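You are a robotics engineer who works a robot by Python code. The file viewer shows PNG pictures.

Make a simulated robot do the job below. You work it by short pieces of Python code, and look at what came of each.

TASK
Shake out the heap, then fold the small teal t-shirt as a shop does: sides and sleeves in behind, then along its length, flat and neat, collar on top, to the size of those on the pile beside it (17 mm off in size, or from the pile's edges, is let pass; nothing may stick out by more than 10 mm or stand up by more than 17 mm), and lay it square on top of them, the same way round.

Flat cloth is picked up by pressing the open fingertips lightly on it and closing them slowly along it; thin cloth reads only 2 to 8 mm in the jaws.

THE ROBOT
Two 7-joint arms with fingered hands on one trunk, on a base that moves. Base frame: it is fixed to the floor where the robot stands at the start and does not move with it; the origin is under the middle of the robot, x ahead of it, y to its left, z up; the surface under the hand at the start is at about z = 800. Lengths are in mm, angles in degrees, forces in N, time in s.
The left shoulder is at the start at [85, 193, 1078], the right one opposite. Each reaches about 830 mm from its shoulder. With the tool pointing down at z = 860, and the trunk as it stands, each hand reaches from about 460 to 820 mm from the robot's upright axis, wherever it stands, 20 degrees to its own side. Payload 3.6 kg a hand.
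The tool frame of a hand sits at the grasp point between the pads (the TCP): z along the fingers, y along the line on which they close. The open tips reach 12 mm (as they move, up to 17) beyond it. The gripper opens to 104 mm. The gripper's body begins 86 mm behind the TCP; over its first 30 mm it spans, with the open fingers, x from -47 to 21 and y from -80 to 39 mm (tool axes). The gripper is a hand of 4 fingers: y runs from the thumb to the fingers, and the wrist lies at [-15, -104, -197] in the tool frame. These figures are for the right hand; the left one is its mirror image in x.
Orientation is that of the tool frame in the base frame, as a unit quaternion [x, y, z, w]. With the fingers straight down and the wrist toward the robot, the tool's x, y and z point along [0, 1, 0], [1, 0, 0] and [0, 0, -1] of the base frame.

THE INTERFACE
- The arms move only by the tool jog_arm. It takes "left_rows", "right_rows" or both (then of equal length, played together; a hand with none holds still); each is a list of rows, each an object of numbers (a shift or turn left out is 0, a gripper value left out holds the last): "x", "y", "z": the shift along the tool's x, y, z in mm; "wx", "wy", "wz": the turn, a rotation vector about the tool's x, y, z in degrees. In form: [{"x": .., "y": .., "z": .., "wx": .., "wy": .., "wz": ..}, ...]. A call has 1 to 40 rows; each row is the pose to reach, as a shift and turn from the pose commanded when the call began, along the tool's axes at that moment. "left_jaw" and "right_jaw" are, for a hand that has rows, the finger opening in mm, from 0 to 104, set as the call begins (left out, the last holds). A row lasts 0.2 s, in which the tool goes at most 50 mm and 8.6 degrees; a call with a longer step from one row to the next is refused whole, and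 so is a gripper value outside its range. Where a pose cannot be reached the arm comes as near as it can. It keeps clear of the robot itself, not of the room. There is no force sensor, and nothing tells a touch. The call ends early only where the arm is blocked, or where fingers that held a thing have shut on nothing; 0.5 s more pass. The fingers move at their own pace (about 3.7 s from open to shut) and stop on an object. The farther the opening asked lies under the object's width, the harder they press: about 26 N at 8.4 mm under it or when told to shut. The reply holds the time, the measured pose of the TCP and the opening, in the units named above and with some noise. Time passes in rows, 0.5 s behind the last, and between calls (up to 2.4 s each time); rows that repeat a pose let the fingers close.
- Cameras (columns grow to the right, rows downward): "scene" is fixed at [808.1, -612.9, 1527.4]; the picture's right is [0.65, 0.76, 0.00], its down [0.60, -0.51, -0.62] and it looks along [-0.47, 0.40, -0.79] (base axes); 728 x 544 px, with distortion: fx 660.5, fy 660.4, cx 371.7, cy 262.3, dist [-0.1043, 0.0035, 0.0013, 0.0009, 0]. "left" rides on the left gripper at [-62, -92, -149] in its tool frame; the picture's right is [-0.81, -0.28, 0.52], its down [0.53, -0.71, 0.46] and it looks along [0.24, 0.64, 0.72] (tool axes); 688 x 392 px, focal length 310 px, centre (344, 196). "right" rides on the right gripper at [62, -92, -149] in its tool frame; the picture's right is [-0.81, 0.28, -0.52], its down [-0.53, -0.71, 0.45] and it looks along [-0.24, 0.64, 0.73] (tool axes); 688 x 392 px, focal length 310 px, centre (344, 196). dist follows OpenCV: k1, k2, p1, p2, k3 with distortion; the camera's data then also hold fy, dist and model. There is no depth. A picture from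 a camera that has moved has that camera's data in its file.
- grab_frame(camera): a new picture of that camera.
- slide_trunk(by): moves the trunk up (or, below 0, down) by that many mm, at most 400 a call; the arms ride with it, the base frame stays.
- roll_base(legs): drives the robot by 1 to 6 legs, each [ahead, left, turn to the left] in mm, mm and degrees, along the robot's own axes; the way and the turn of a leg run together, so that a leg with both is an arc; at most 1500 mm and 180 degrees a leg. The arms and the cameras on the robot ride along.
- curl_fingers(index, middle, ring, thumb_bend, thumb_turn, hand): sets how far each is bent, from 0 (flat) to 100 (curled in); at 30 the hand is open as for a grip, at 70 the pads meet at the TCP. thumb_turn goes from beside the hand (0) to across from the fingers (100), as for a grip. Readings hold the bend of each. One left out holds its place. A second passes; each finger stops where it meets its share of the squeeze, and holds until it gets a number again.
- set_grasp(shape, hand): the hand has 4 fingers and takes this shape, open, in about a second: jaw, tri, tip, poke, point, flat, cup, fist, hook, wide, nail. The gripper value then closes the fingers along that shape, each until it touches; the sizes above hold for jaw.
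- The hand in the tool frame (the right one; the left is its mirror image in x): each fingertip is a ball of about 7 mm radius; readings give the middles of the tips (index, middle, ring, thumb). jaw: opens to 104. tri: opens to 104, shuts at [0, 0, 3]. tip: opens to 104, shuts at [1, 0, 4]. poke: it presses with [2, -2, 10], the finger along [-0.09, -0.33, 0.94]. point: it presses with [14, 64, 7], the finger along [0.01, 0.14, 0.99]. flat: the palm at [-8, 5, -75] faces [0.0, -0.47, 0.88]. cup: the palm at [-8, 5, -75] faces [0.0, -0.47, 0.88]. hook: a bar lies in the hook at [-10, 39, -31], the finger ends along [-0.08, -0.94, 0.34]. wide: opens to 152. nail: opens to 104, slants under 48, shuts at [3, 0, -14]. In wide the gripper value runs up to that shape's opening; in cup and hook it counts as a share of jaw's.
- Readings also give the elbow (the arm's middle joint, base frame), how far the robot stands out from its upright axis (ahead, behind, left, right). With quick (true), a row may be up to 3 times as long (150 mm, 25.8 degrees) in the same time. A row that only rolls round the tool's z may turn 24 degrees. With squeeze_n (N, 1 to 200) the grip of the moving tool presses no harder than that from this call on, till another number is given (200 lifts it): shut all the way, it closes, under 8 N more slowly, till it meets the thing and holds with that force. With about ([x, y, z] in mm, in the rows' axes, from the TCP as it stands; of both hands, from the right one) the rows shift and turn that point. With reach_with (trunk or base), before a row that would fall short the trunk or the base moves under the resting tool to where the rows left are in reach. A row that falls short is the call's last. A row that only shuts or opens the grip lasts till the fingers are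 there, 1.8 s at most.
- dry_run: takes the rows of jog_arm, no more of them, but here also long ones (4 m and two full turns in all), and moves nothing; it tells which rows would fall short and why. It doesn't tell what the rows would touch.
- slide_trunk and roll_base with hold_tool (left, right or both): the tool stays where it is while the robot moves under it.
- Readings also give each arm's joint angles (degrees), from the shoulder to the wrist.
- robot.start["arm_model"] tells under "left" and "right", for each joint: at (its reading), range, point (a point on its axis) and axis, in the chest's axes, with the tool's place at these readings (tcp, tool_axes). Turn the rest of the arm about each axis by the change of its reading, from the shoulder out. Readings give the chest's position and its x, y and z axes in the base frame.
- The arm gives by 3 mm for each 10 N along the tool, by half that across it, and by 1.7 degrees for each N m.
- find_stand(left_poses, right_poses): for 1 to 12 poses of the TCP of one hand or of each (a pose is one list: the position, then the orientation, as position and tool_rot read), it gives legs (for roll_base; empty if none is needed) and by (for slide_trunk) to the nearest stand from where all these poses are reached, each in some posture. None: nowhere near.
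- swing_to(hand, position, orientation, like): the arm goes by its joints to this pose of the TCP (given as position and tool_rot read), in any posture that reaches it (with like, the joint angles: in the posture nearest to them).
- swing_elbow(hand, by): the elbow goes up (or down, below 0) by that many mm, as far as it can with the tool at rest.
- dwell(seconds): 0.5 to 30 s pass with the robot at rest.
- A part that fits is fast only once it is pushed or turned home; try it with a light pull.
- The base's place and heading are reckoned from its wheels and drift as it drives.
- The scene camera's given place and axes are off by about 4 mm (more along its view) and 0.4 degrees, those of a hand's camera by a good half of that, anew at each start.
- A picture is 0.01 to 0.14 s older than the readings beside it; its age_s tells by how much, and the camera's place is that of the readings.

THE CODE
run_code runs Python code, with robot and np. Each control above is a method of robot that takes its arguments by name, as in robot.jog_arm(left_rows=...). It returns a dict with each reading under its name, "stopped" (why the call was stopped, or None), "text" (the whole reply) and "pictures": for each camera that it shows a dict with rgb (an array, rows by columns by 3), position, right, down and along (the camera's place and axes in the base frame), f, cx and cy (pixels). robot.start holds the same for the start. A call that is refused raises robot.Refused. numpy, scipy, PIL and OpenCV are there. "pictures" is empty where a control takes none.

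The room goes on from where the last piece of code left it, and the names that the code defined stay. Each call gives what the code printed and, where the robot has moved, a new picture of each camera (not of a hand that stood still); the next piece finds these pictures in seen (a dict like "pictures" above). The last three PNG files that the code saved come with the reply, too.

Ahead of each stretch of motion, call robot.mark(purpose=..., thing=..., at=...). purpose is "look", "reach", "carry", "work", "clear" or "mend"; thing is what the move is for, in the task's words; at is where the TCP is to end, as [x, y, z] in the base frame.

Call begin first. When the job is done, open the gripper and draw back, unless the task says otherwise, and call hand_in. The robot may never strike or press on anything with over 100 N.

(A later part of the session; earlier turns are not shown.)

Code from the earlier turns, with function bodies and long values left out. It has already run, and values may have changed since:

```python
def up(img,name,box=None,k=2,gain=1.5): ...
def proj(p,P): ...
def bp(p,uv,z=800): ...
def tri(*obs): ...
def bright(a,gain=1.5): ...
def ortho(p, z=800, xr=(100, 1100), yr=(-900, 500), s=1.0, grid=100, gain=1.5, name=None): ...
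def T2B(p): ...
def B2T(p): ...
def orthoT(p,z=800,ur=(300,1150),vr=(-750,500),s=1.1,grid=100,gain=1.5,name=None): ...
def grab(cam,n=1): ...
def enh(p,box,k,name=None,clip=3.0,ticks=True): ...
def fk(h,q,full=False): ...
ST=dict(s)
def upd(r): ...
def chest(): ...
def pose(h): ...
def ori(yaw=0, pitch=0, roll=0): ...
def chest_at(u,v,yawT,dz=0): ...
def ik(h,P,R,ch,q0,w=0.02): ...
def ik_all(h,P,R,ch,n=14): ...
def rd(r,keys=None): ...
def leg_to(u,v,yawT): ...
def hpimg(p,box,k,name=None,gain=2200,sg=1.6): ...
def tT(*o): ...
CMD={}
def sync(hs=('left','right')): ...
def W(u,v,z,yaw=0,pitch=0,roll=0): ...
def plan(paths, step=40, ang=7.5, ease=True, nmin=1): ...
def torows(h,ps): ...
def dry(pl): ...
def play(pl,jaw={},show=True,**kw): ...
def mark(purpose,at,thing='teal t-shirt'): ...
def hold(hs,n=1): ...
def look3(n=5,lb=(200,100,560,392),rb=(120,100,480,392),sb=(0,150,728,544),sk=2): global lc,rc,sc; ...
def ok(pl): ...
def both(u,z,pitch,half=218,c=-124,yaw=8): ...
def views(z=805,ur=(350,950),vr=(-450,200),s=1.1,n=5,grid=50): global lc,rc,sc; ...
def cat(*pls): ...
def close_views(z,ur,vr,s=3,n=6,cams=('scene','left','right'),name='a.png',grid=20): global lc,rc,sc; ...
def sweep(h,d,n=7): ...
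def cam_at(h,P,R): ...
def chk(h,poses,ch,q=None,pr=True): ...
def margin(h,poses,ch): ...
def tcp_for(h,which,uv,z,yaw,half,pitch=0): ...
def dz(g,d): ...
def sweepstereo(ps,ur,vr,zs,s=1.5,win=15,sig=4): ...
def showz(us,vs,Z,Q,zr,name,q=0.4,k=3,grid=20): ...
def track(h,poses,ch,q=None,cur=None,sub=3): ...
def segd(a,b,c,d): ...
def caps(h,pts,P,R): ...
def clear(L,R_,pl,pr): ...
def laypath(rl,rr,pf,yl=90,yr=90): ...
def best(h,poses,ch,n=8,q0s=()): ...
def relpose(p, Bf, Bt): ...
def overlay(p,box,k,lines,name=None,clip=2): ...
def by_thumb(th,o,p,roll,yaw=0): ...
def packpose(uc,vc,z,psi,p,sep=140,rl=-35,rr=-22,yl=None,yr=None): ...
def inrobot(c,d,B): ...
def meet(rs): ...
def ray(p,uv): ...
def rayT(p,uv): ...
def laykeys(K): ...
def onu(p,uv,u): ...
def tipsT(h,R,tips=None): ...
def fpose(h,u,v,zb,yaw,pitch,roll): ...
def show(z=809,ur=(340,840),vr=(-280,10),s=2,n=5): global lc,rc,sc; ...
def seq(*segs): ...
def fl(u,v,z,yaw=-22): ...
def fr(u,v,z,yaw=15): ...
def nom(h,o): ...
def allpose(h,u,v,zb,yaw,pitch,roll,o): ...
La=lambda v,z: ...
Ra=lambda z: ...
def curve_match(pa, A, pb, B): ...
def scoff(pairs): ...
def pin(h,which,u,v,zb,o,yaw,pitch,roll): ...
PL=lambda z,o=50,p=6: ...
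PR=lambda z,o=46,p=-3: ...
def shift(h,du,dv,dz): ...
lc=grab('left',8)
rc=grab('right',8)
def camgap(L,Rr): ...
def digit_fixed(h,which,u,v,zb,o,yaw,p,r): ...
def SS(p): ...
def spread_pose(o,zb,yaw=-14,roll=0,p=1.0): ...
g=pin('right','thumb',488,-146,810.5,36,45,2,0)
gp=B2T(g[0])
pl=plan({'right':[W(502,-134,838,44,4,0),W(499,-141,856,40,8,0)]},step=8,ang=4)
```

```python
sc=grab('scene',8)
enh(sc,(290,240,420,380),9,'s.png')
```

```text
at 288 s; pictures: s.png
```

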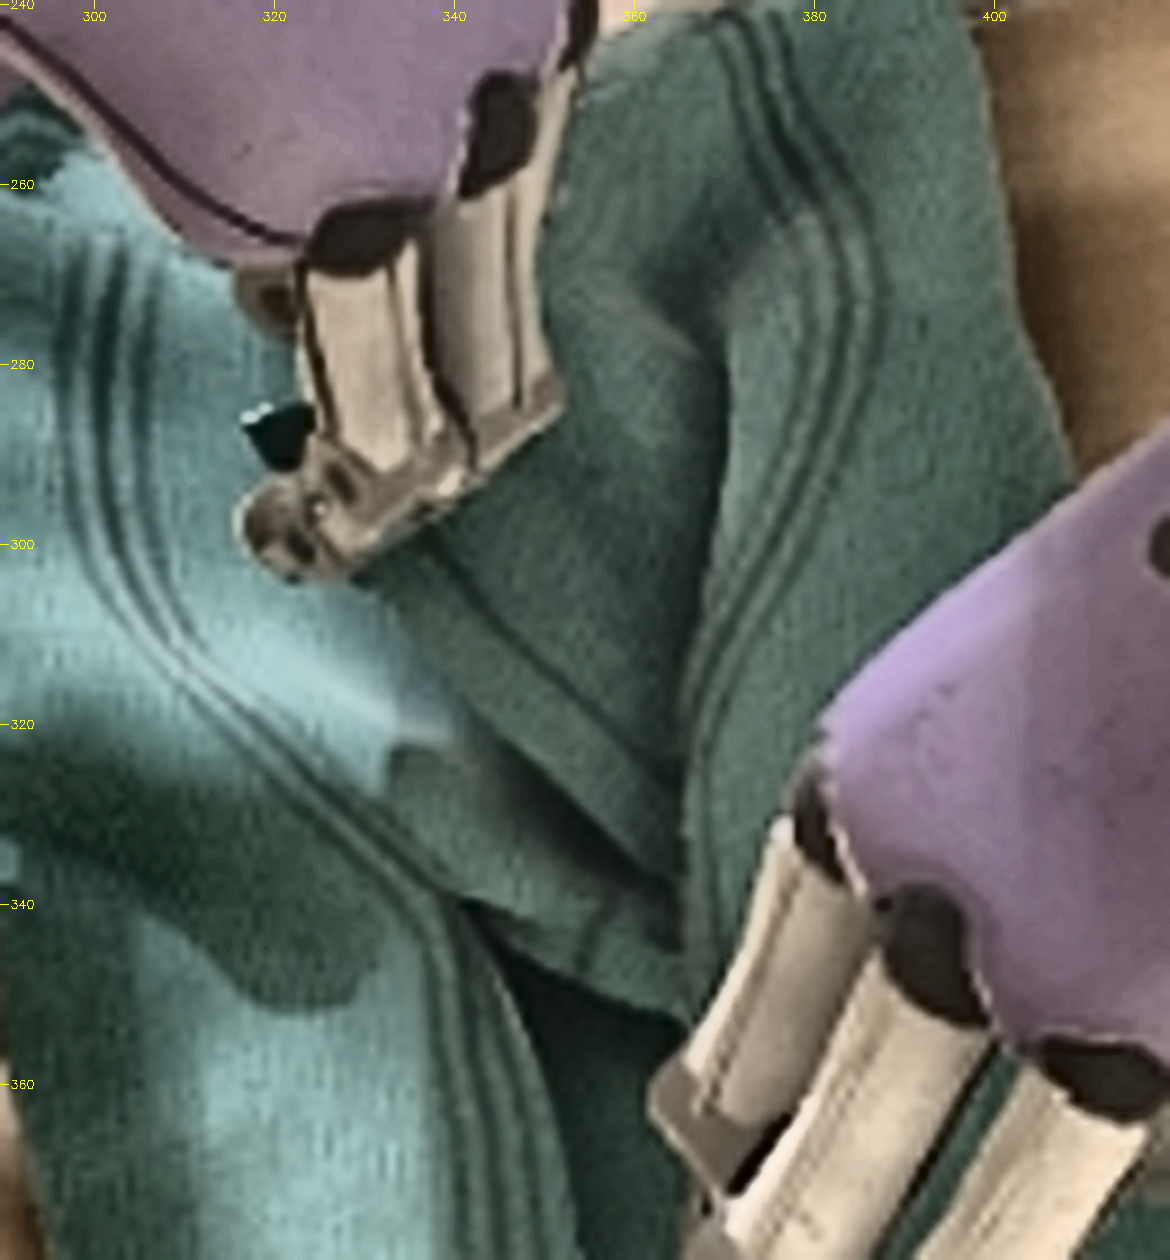

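```python
mark('mend',T2B([486,-158,872]))
pl=plan({'right':[W(486,-158,872,30,10,0)]},step=7,ang=4)
if ok(pl):
    play(pl)
    show()
    enh(lc,(440,100,688,392),4,'l.png')
    enh(sc,(270,230,420,380),8,'s.png')
```

```text
dry 5 rows: every row is in reach
t 289.8 stopped None
left T [ 673.2 -114.7  904.9] ypr [-70.4  11.8   3.2] open 36.0 q [118.  15. -81.  70.  98. -48. -24.] elb [ 430.  230. 1055.]
right T [ 487.3 -158.3  871.7] ypr [30.   9.9 -0. ] open 0.0 q [ 82.  70. -53. 144.  48. -64.  46.] elb [ 255. -500. 1007.]
base T [ 46.8 -26.9] 2.1 chest [ 114.  -26. 1090.] [0.7786, -0.2901, -0.5565]
NOTE ["right joints allow a turn about the tool's z of: [0.0, -230.0]"]
at 290 s; pictures: scene, right, a.png, l.png, s.png
```

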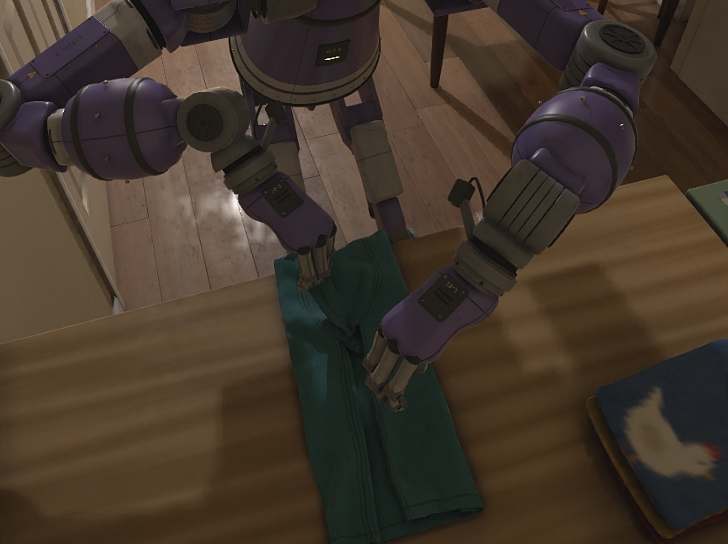

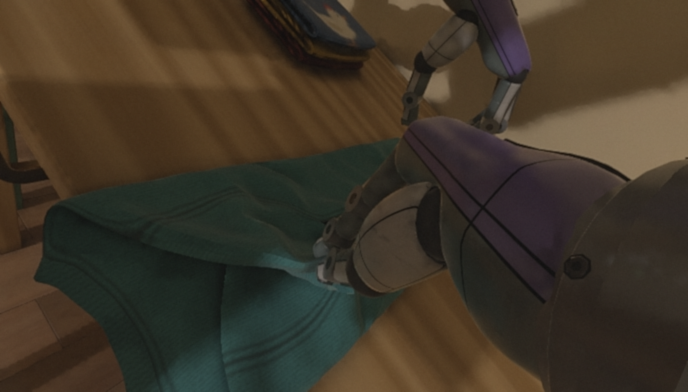

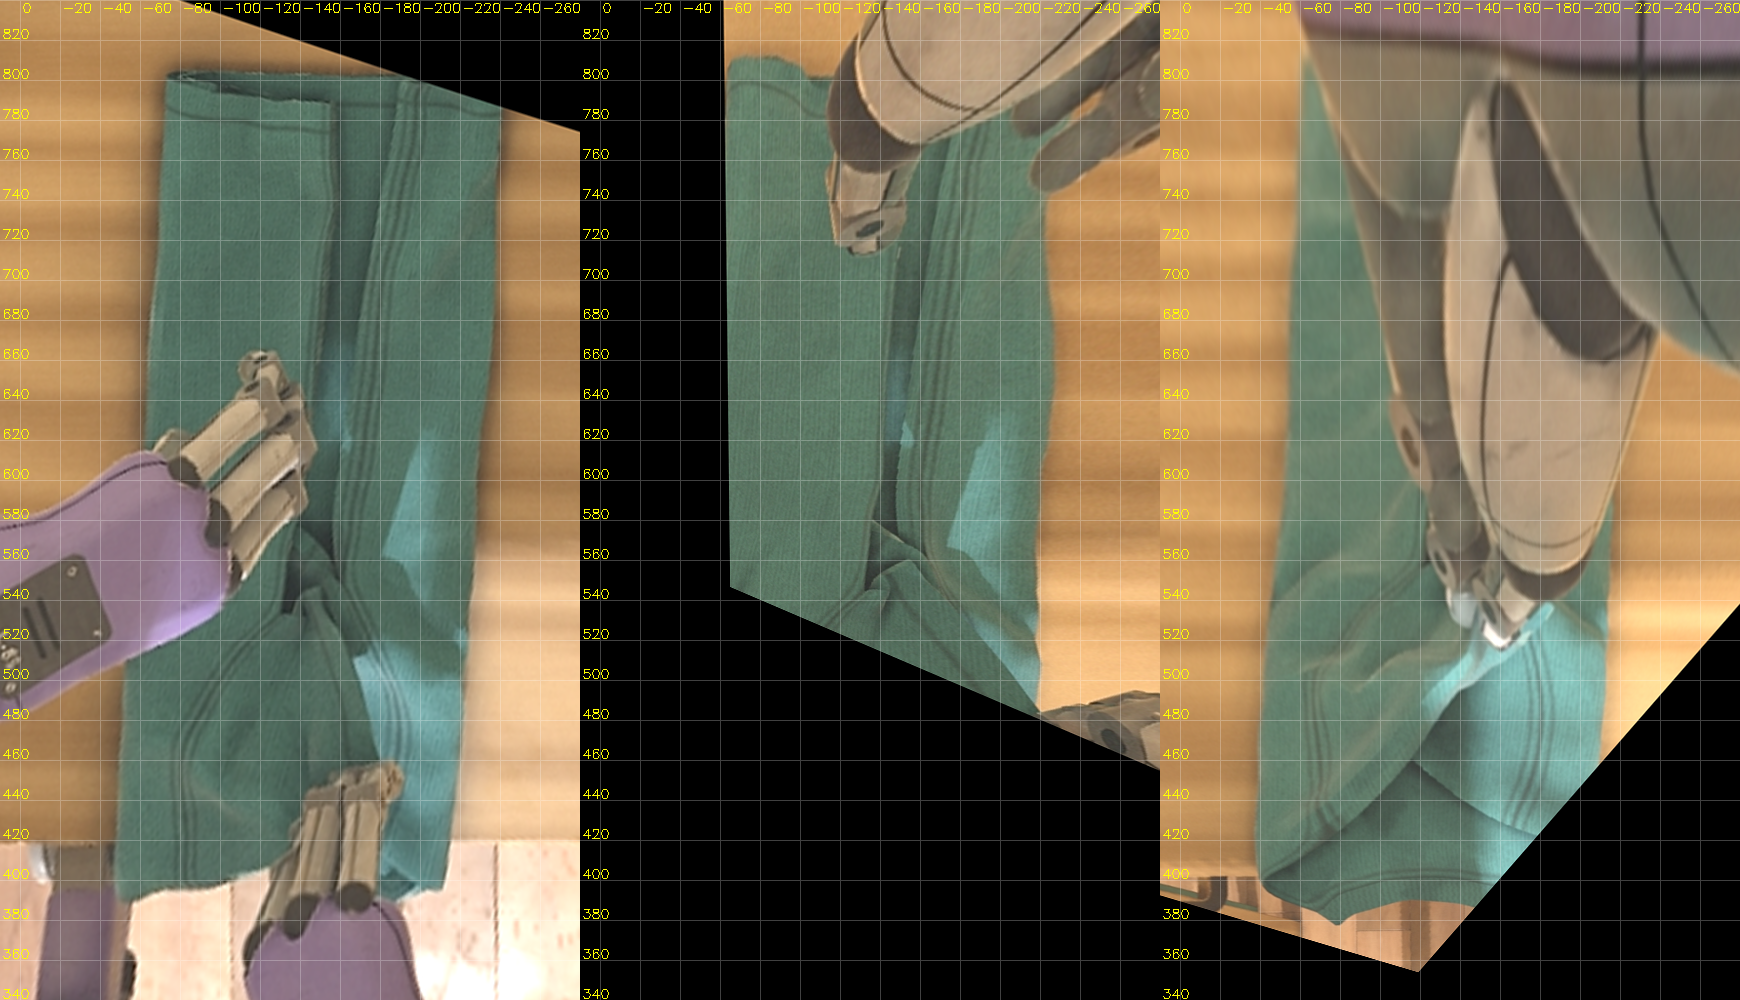

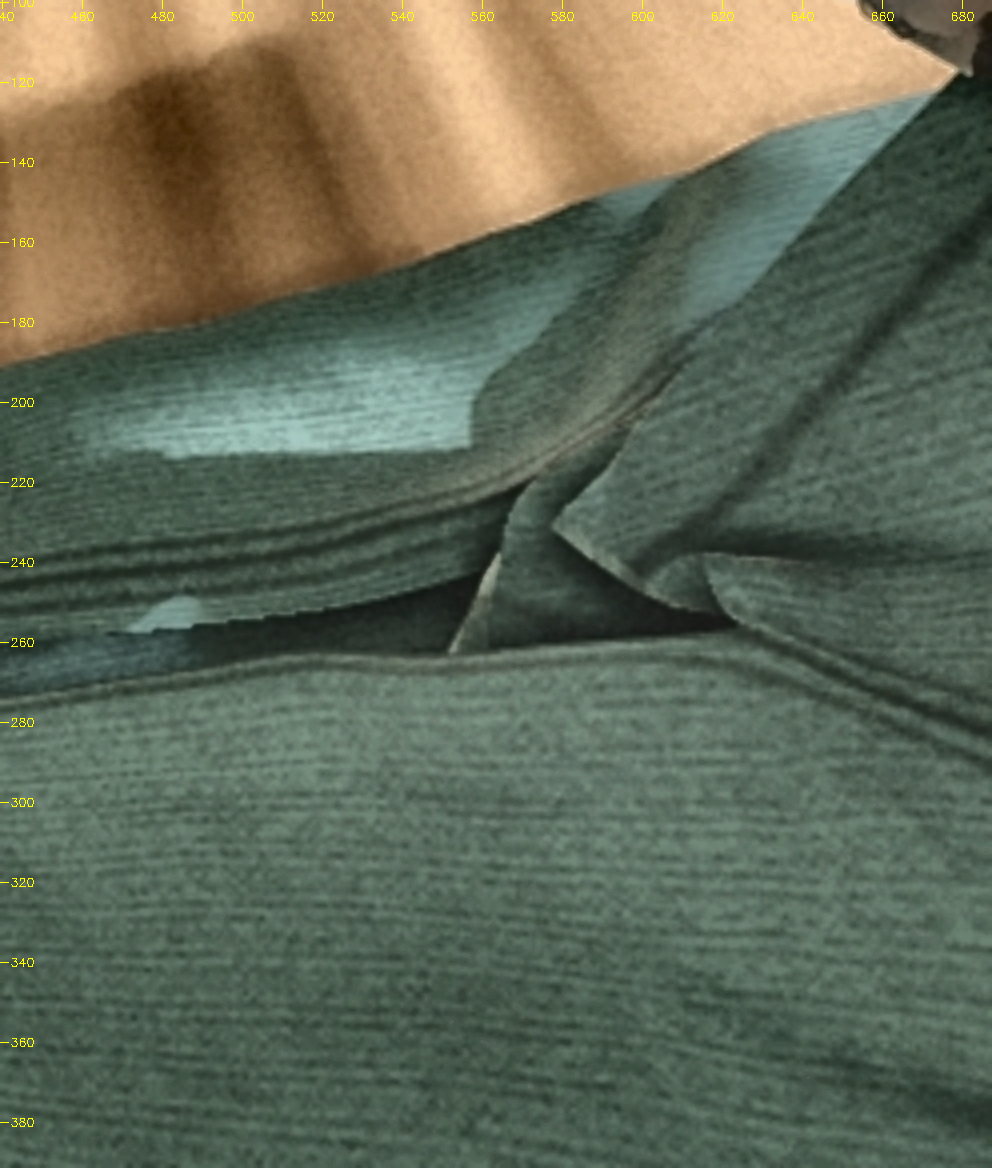

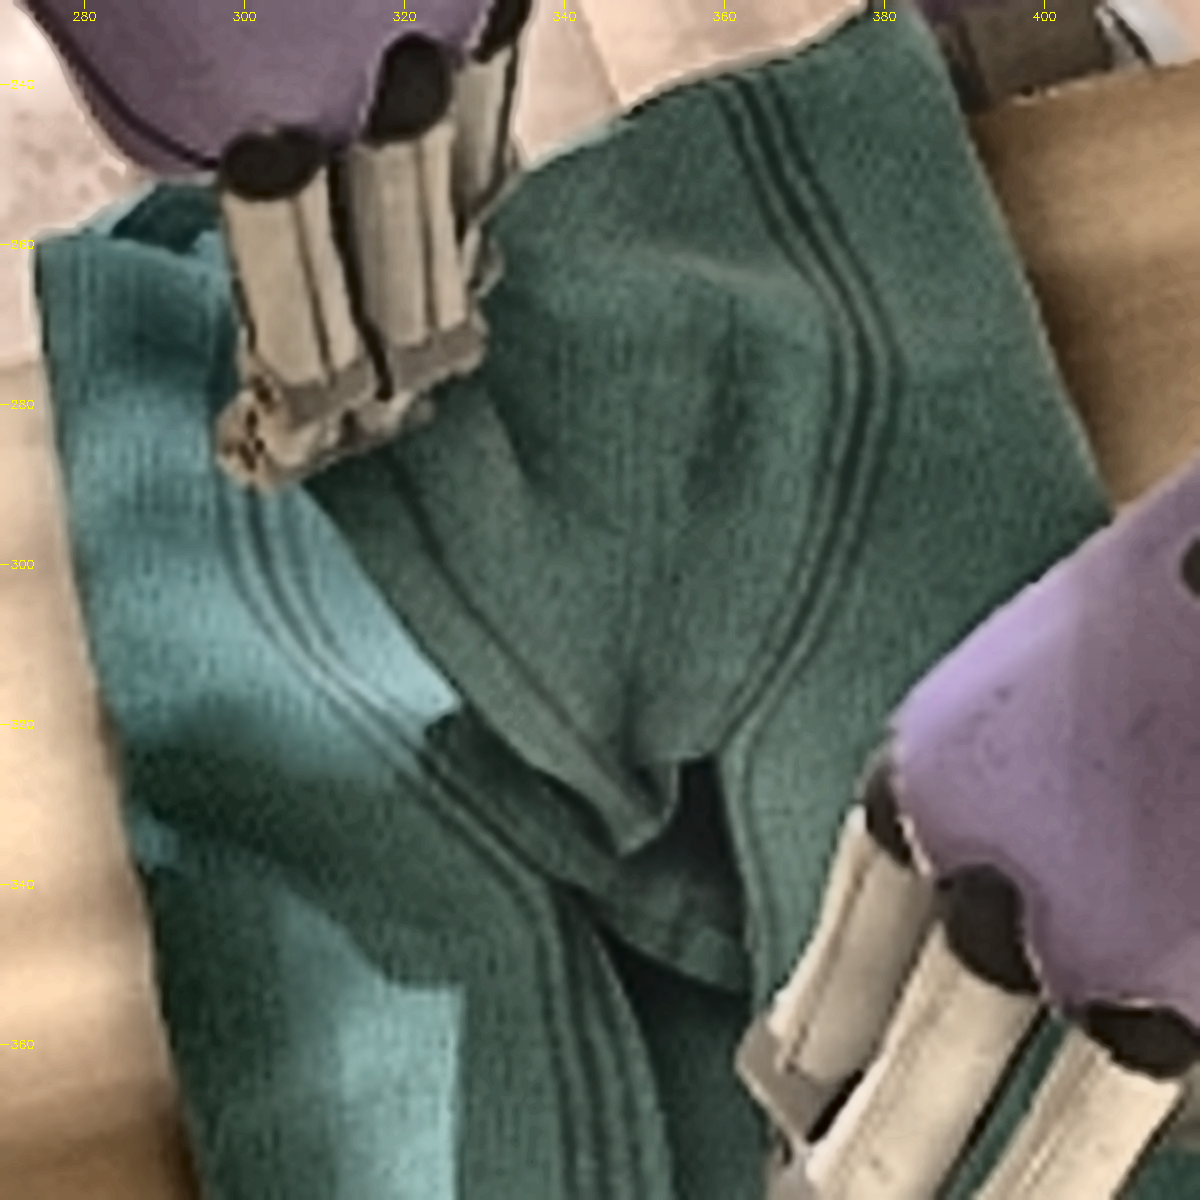

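```python
mark('mend',T2B([484,-172,826]))
pl0=plan({'right':[W(485,-168,850,32,4,0),W(484,-172,827,34,-4,0)]},step=9,ang=4)
if ok(pl0):
    play(pl0,show=False)
    R1=[pin('right','index',486,-165,815,30,34,-12,0)]
    R2=[pin('right','index',470,-178,815.5,32,34,-14,0),pin('right','index',466,-181,845,32,34,-12,0)]
    pl=cat(hold(['right'],1),seq(({'right':R1},dict(step=3.2,ang=3,ease=False)),({'right':R2},dict(step=9,ang=5,ease=False)),({'right':[W(480,-185,890,28,-10,0)]},dict(step=25))))
    for p in pl['right']: print(B2T(p[0]).round(0),end=' ')
    if ok(pl):
        play(pl,{'right':32})
        show()
        enh(lc,(440,100,688,392),4,'l.png')
        enh(rc,(60,60,440,392),3,'r.png')
```

```text
dry 7 rows: every row is in reach
NOTE ["right joints allow a turn about the tool's z of: [120.0, -210.0]"]
[ 484. -172.  827.] [ 482. -174.  828.] [ 479. -176.  829.] [ 477. -178.  830.] [ 474. -180.  830.] [ 472. -182.  831.] [ 465. -187.  831.] [ 459. -192.  832.] [ 454. -196.  836.] [ 452. -198.  844.] [ 451. -198.  853.] [ 451. -198.  861.] [ 459. -194.  869.] [ 474. -188.  884.] [ 480. -185.  890.] dry 15 rows: every row is in reach
t 295.7 stopped None
left T [ 673.2 -114.7  904.9] ypr [-70.4  11.8   3.2] open 36.0 q [118.  15. -81.  70.  98. -48. -24.] elb [ 430.  230. 1055.]
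right T [ 480.1 -184.4  890.1] ypr [ 28.  -10.1   0.1] open 34.6 q [ 96.  62. -53. 134.  72. -87.  39.] elb [ 302. -477. 1017.]
base T [ 46.7 -26.9] 2.1 chest [ 114.  -26. 1091.] [0.7791, -0.2903, -0.5556]
NOTE ["right joints allow a turn about the tool's z of: [150.0, -210.0]"]
at 296 s; pictures: scene, right, a.png, l.png, r.png
```

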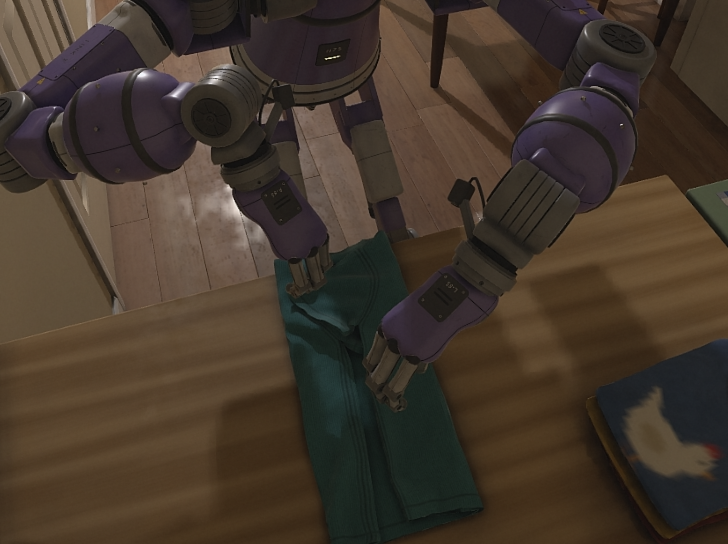

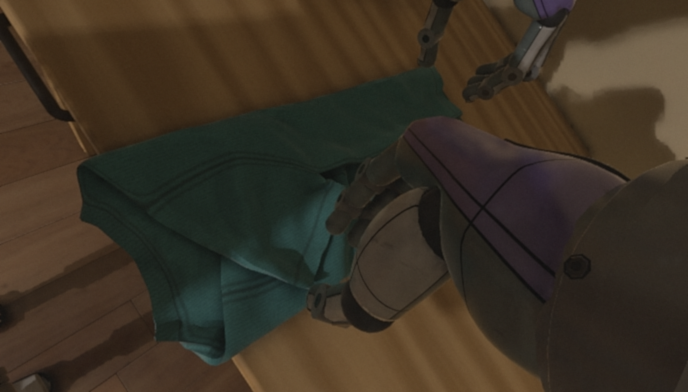

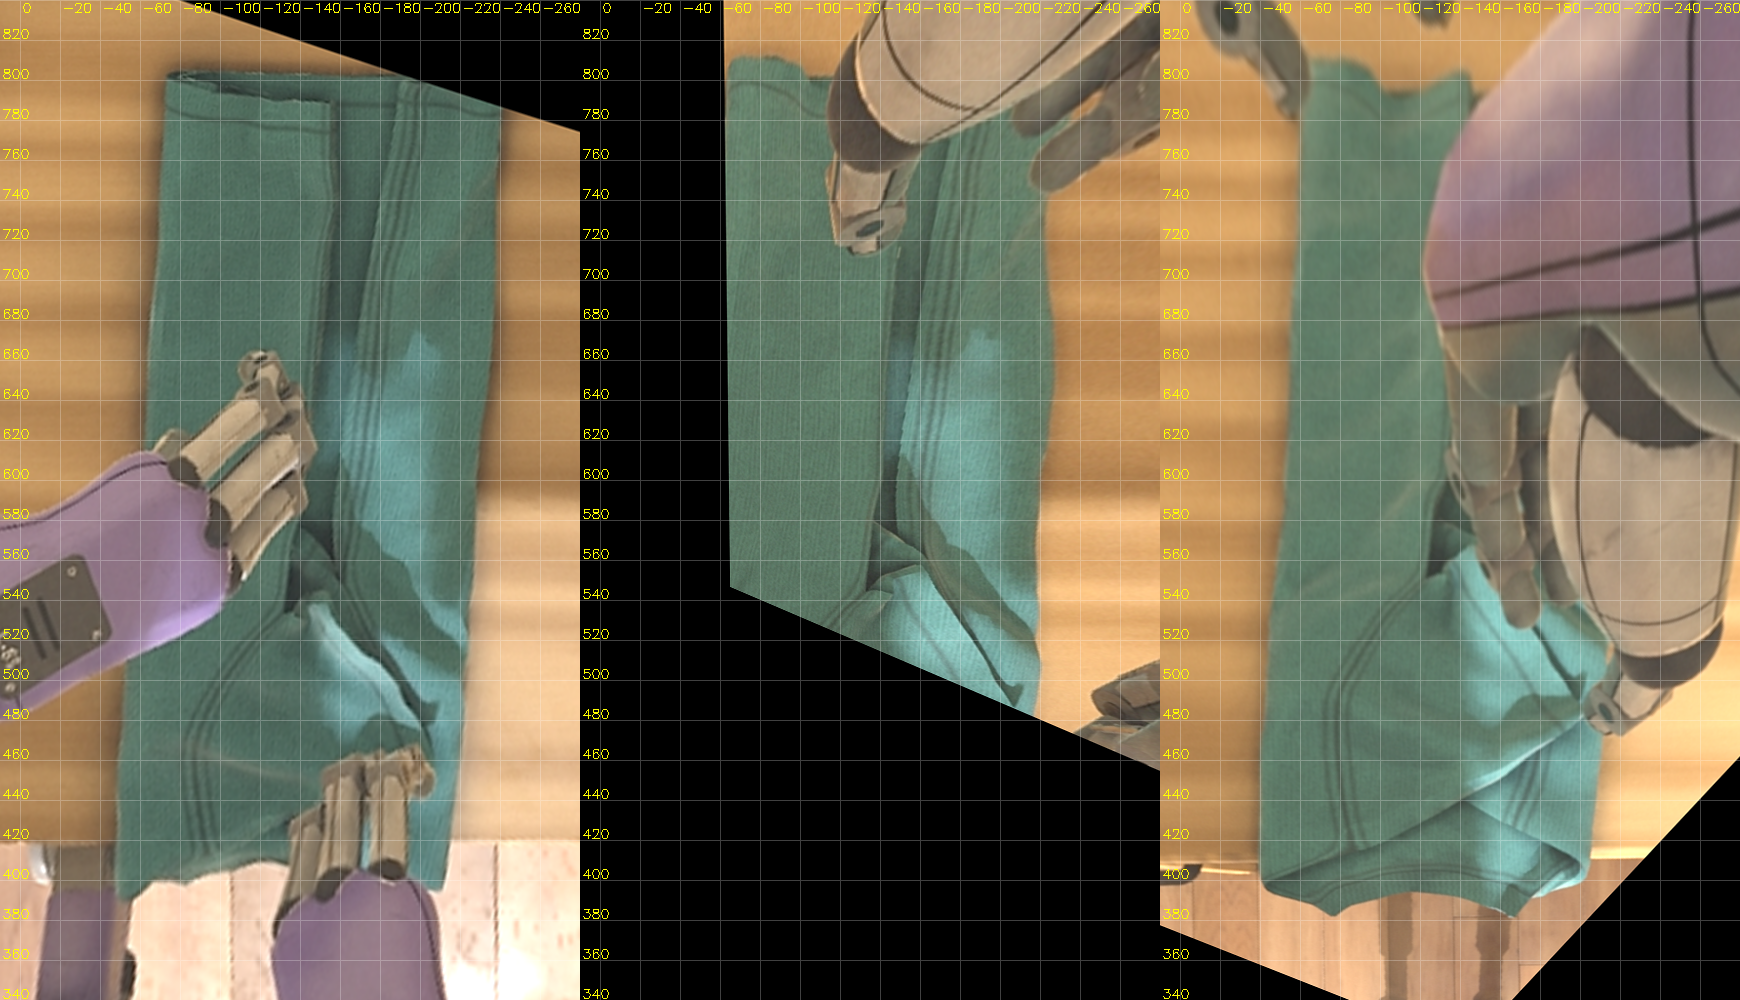

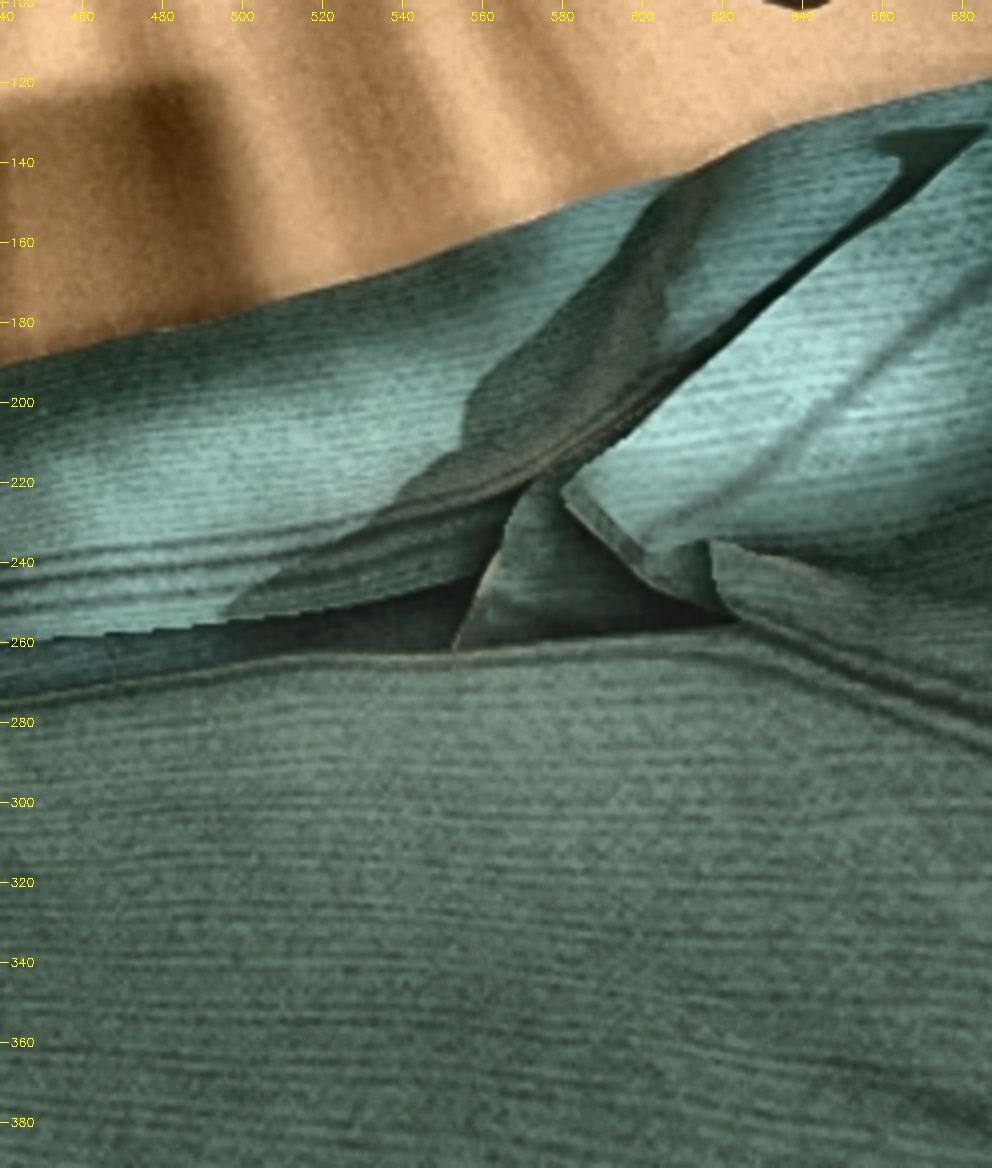

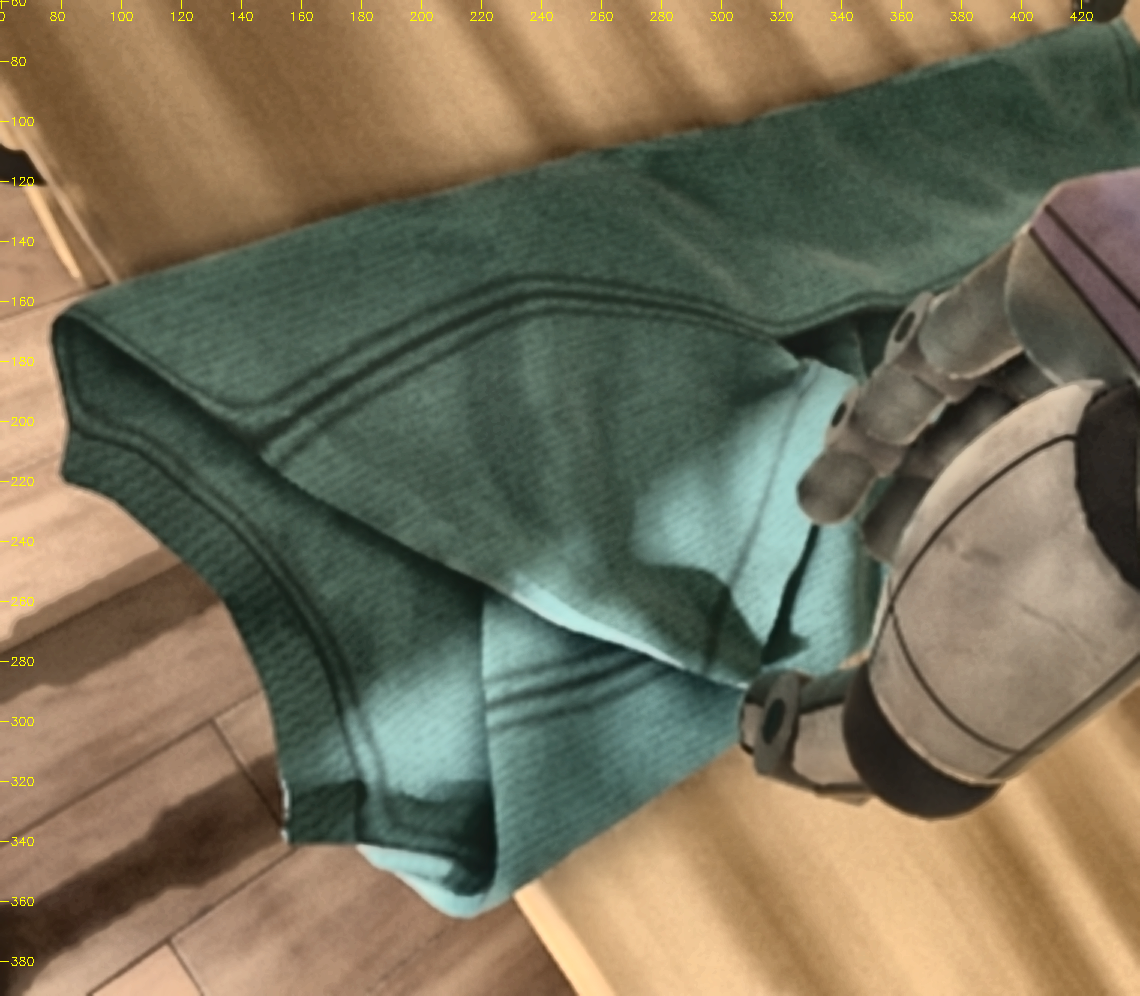

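```python
sc=grab('scene',8); S=SS(sc)
enh(sc,(265,225,400,380),8,'s.png')
print('cuff stitch end',tT((lc,(600,236)),(rc,(328,180))))
print('armpit',tT((lc,(624,255)),(rc,(317,172))))
enh(sc,(300,440,500,544),7,'h.png')
```

```text
cuff stitch end (array([ 549.7, -136.6,  822.9]), array([3.7, 3.7]))
armpit (array([ 544.3, -124.6,  821.4]), array([2.4, 2.4]))
at 296 s; pictures: s.png, h.png
```

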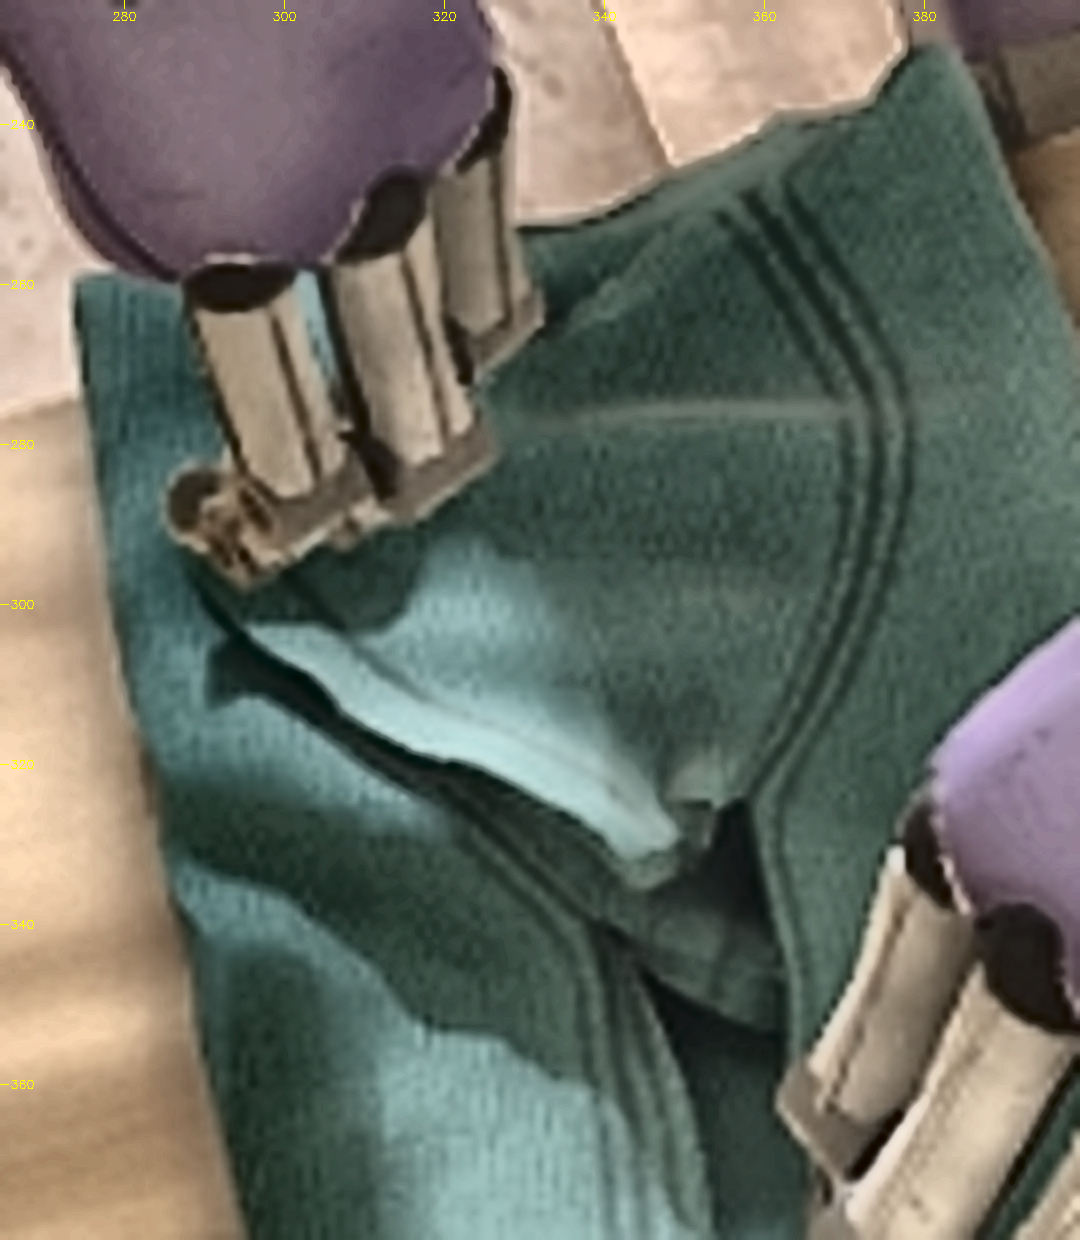

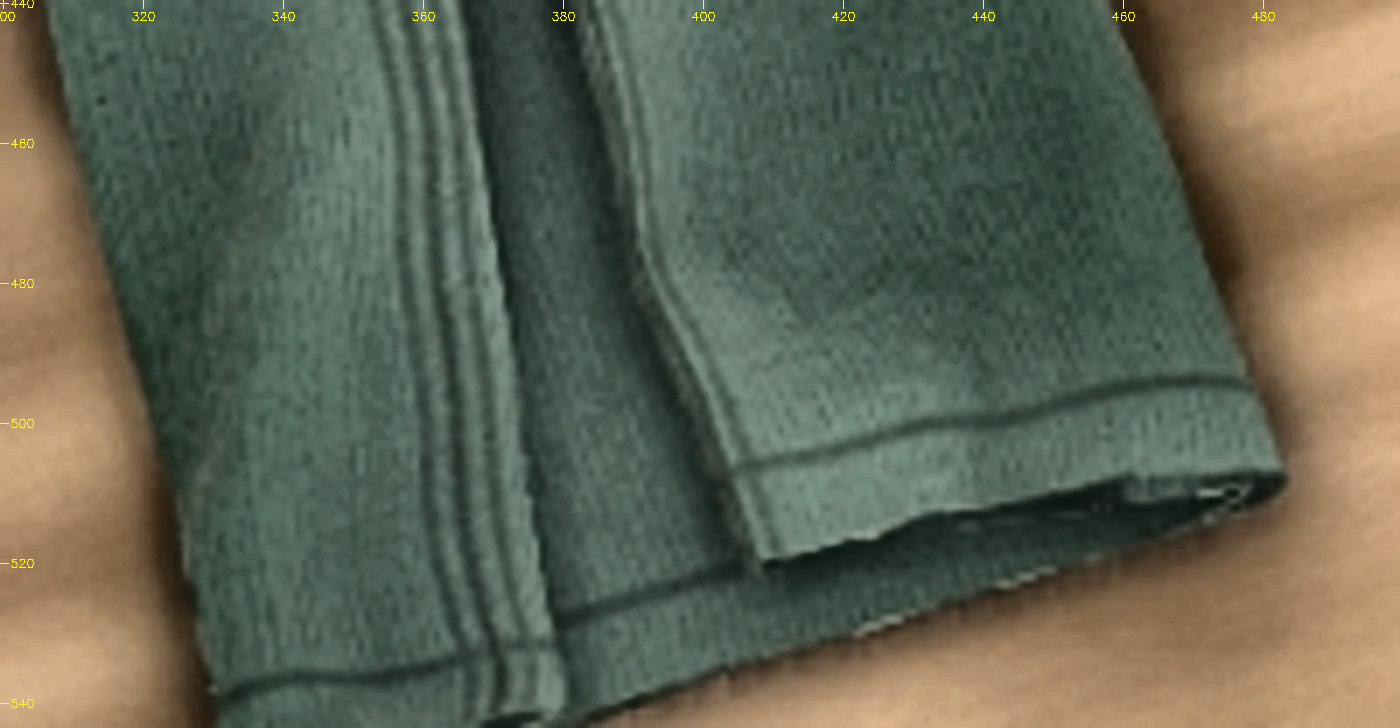

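```python
print('cuff corner',tT((lc,(581,223)),(S,(344,334))))
g=allpose('right',535,-168,808.5,48,0,0,40)
print((tipsT('right',g[1],nom('right',40))+B2T(g[0])).round(0).tolist())
gp=B2T(g[0])
mark('mend',g[0])
pl=seq(({'right':[W(520,-172,868,44,-2,0),W(gp[0],gp[1],842,48,0,0)]},dict(step=22,ang=7)),({'right':[g]},dict(step=8)))
pl=cat(pl,{'right':[g,g]})
keep=dict(CMD); CMD['right']=g
pl2=plan({'right':[W(gp[0],gp[1],845,48,0,0),W(545,-200,885,40,0,0)]},step=20); CMD.update(keep)
pl=cat(pl,pl2)
print([camgap(CMD['left'],b)[1] for b in pl['right']])
if ok(pl):
    play(pl,{'right':40})
    show()
    enh(lc,(440,100,688,392),4,'l.png')
    enh(rc,(0,100,400,392),3,'r.png')
```

```text
cuff corner (array([ 558.1, -146. ,  831.2]), array([0., 0.]))
[[549.0, -144.0, 816.0], [561.0, -155.0, 816.0], [574.0, -166.0, 820.0], [517.0, -188.0, 817.0]]
[107, 102, 99, 97, 98, 99, 100, 102, 105, 107, 107, 107, 103, 98, 100, 109, 122, 127]
dry 18 rows: every row is in reach
t 299.5 stopped None
left T [ 673.2 -114.7  904.9] ypr [-70.4  11.8   3.2] open 36.0 q [118.  15. -81.  70.  98. -48. -24.] elb [ 430.  230. 1055.]
right T [ 545.4 -200.1  885.3] ypr [40.1  0.1 -0.1] open 40.3 q [ 92.  65. -51. 122.  75. -68.  14.] elb [ 285. -486. 1013.]
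base T [ 46.7 -26.9] 2.1 chest [ 114.  -26. 1090.] [0.7788, -0.2901, -0.5562]
NOTE ["right joints allow a turn about the tool's z of: [160.0, -190.0]"]
at 300 s; pictures: scene, right, a.png, l.png, r.png
```

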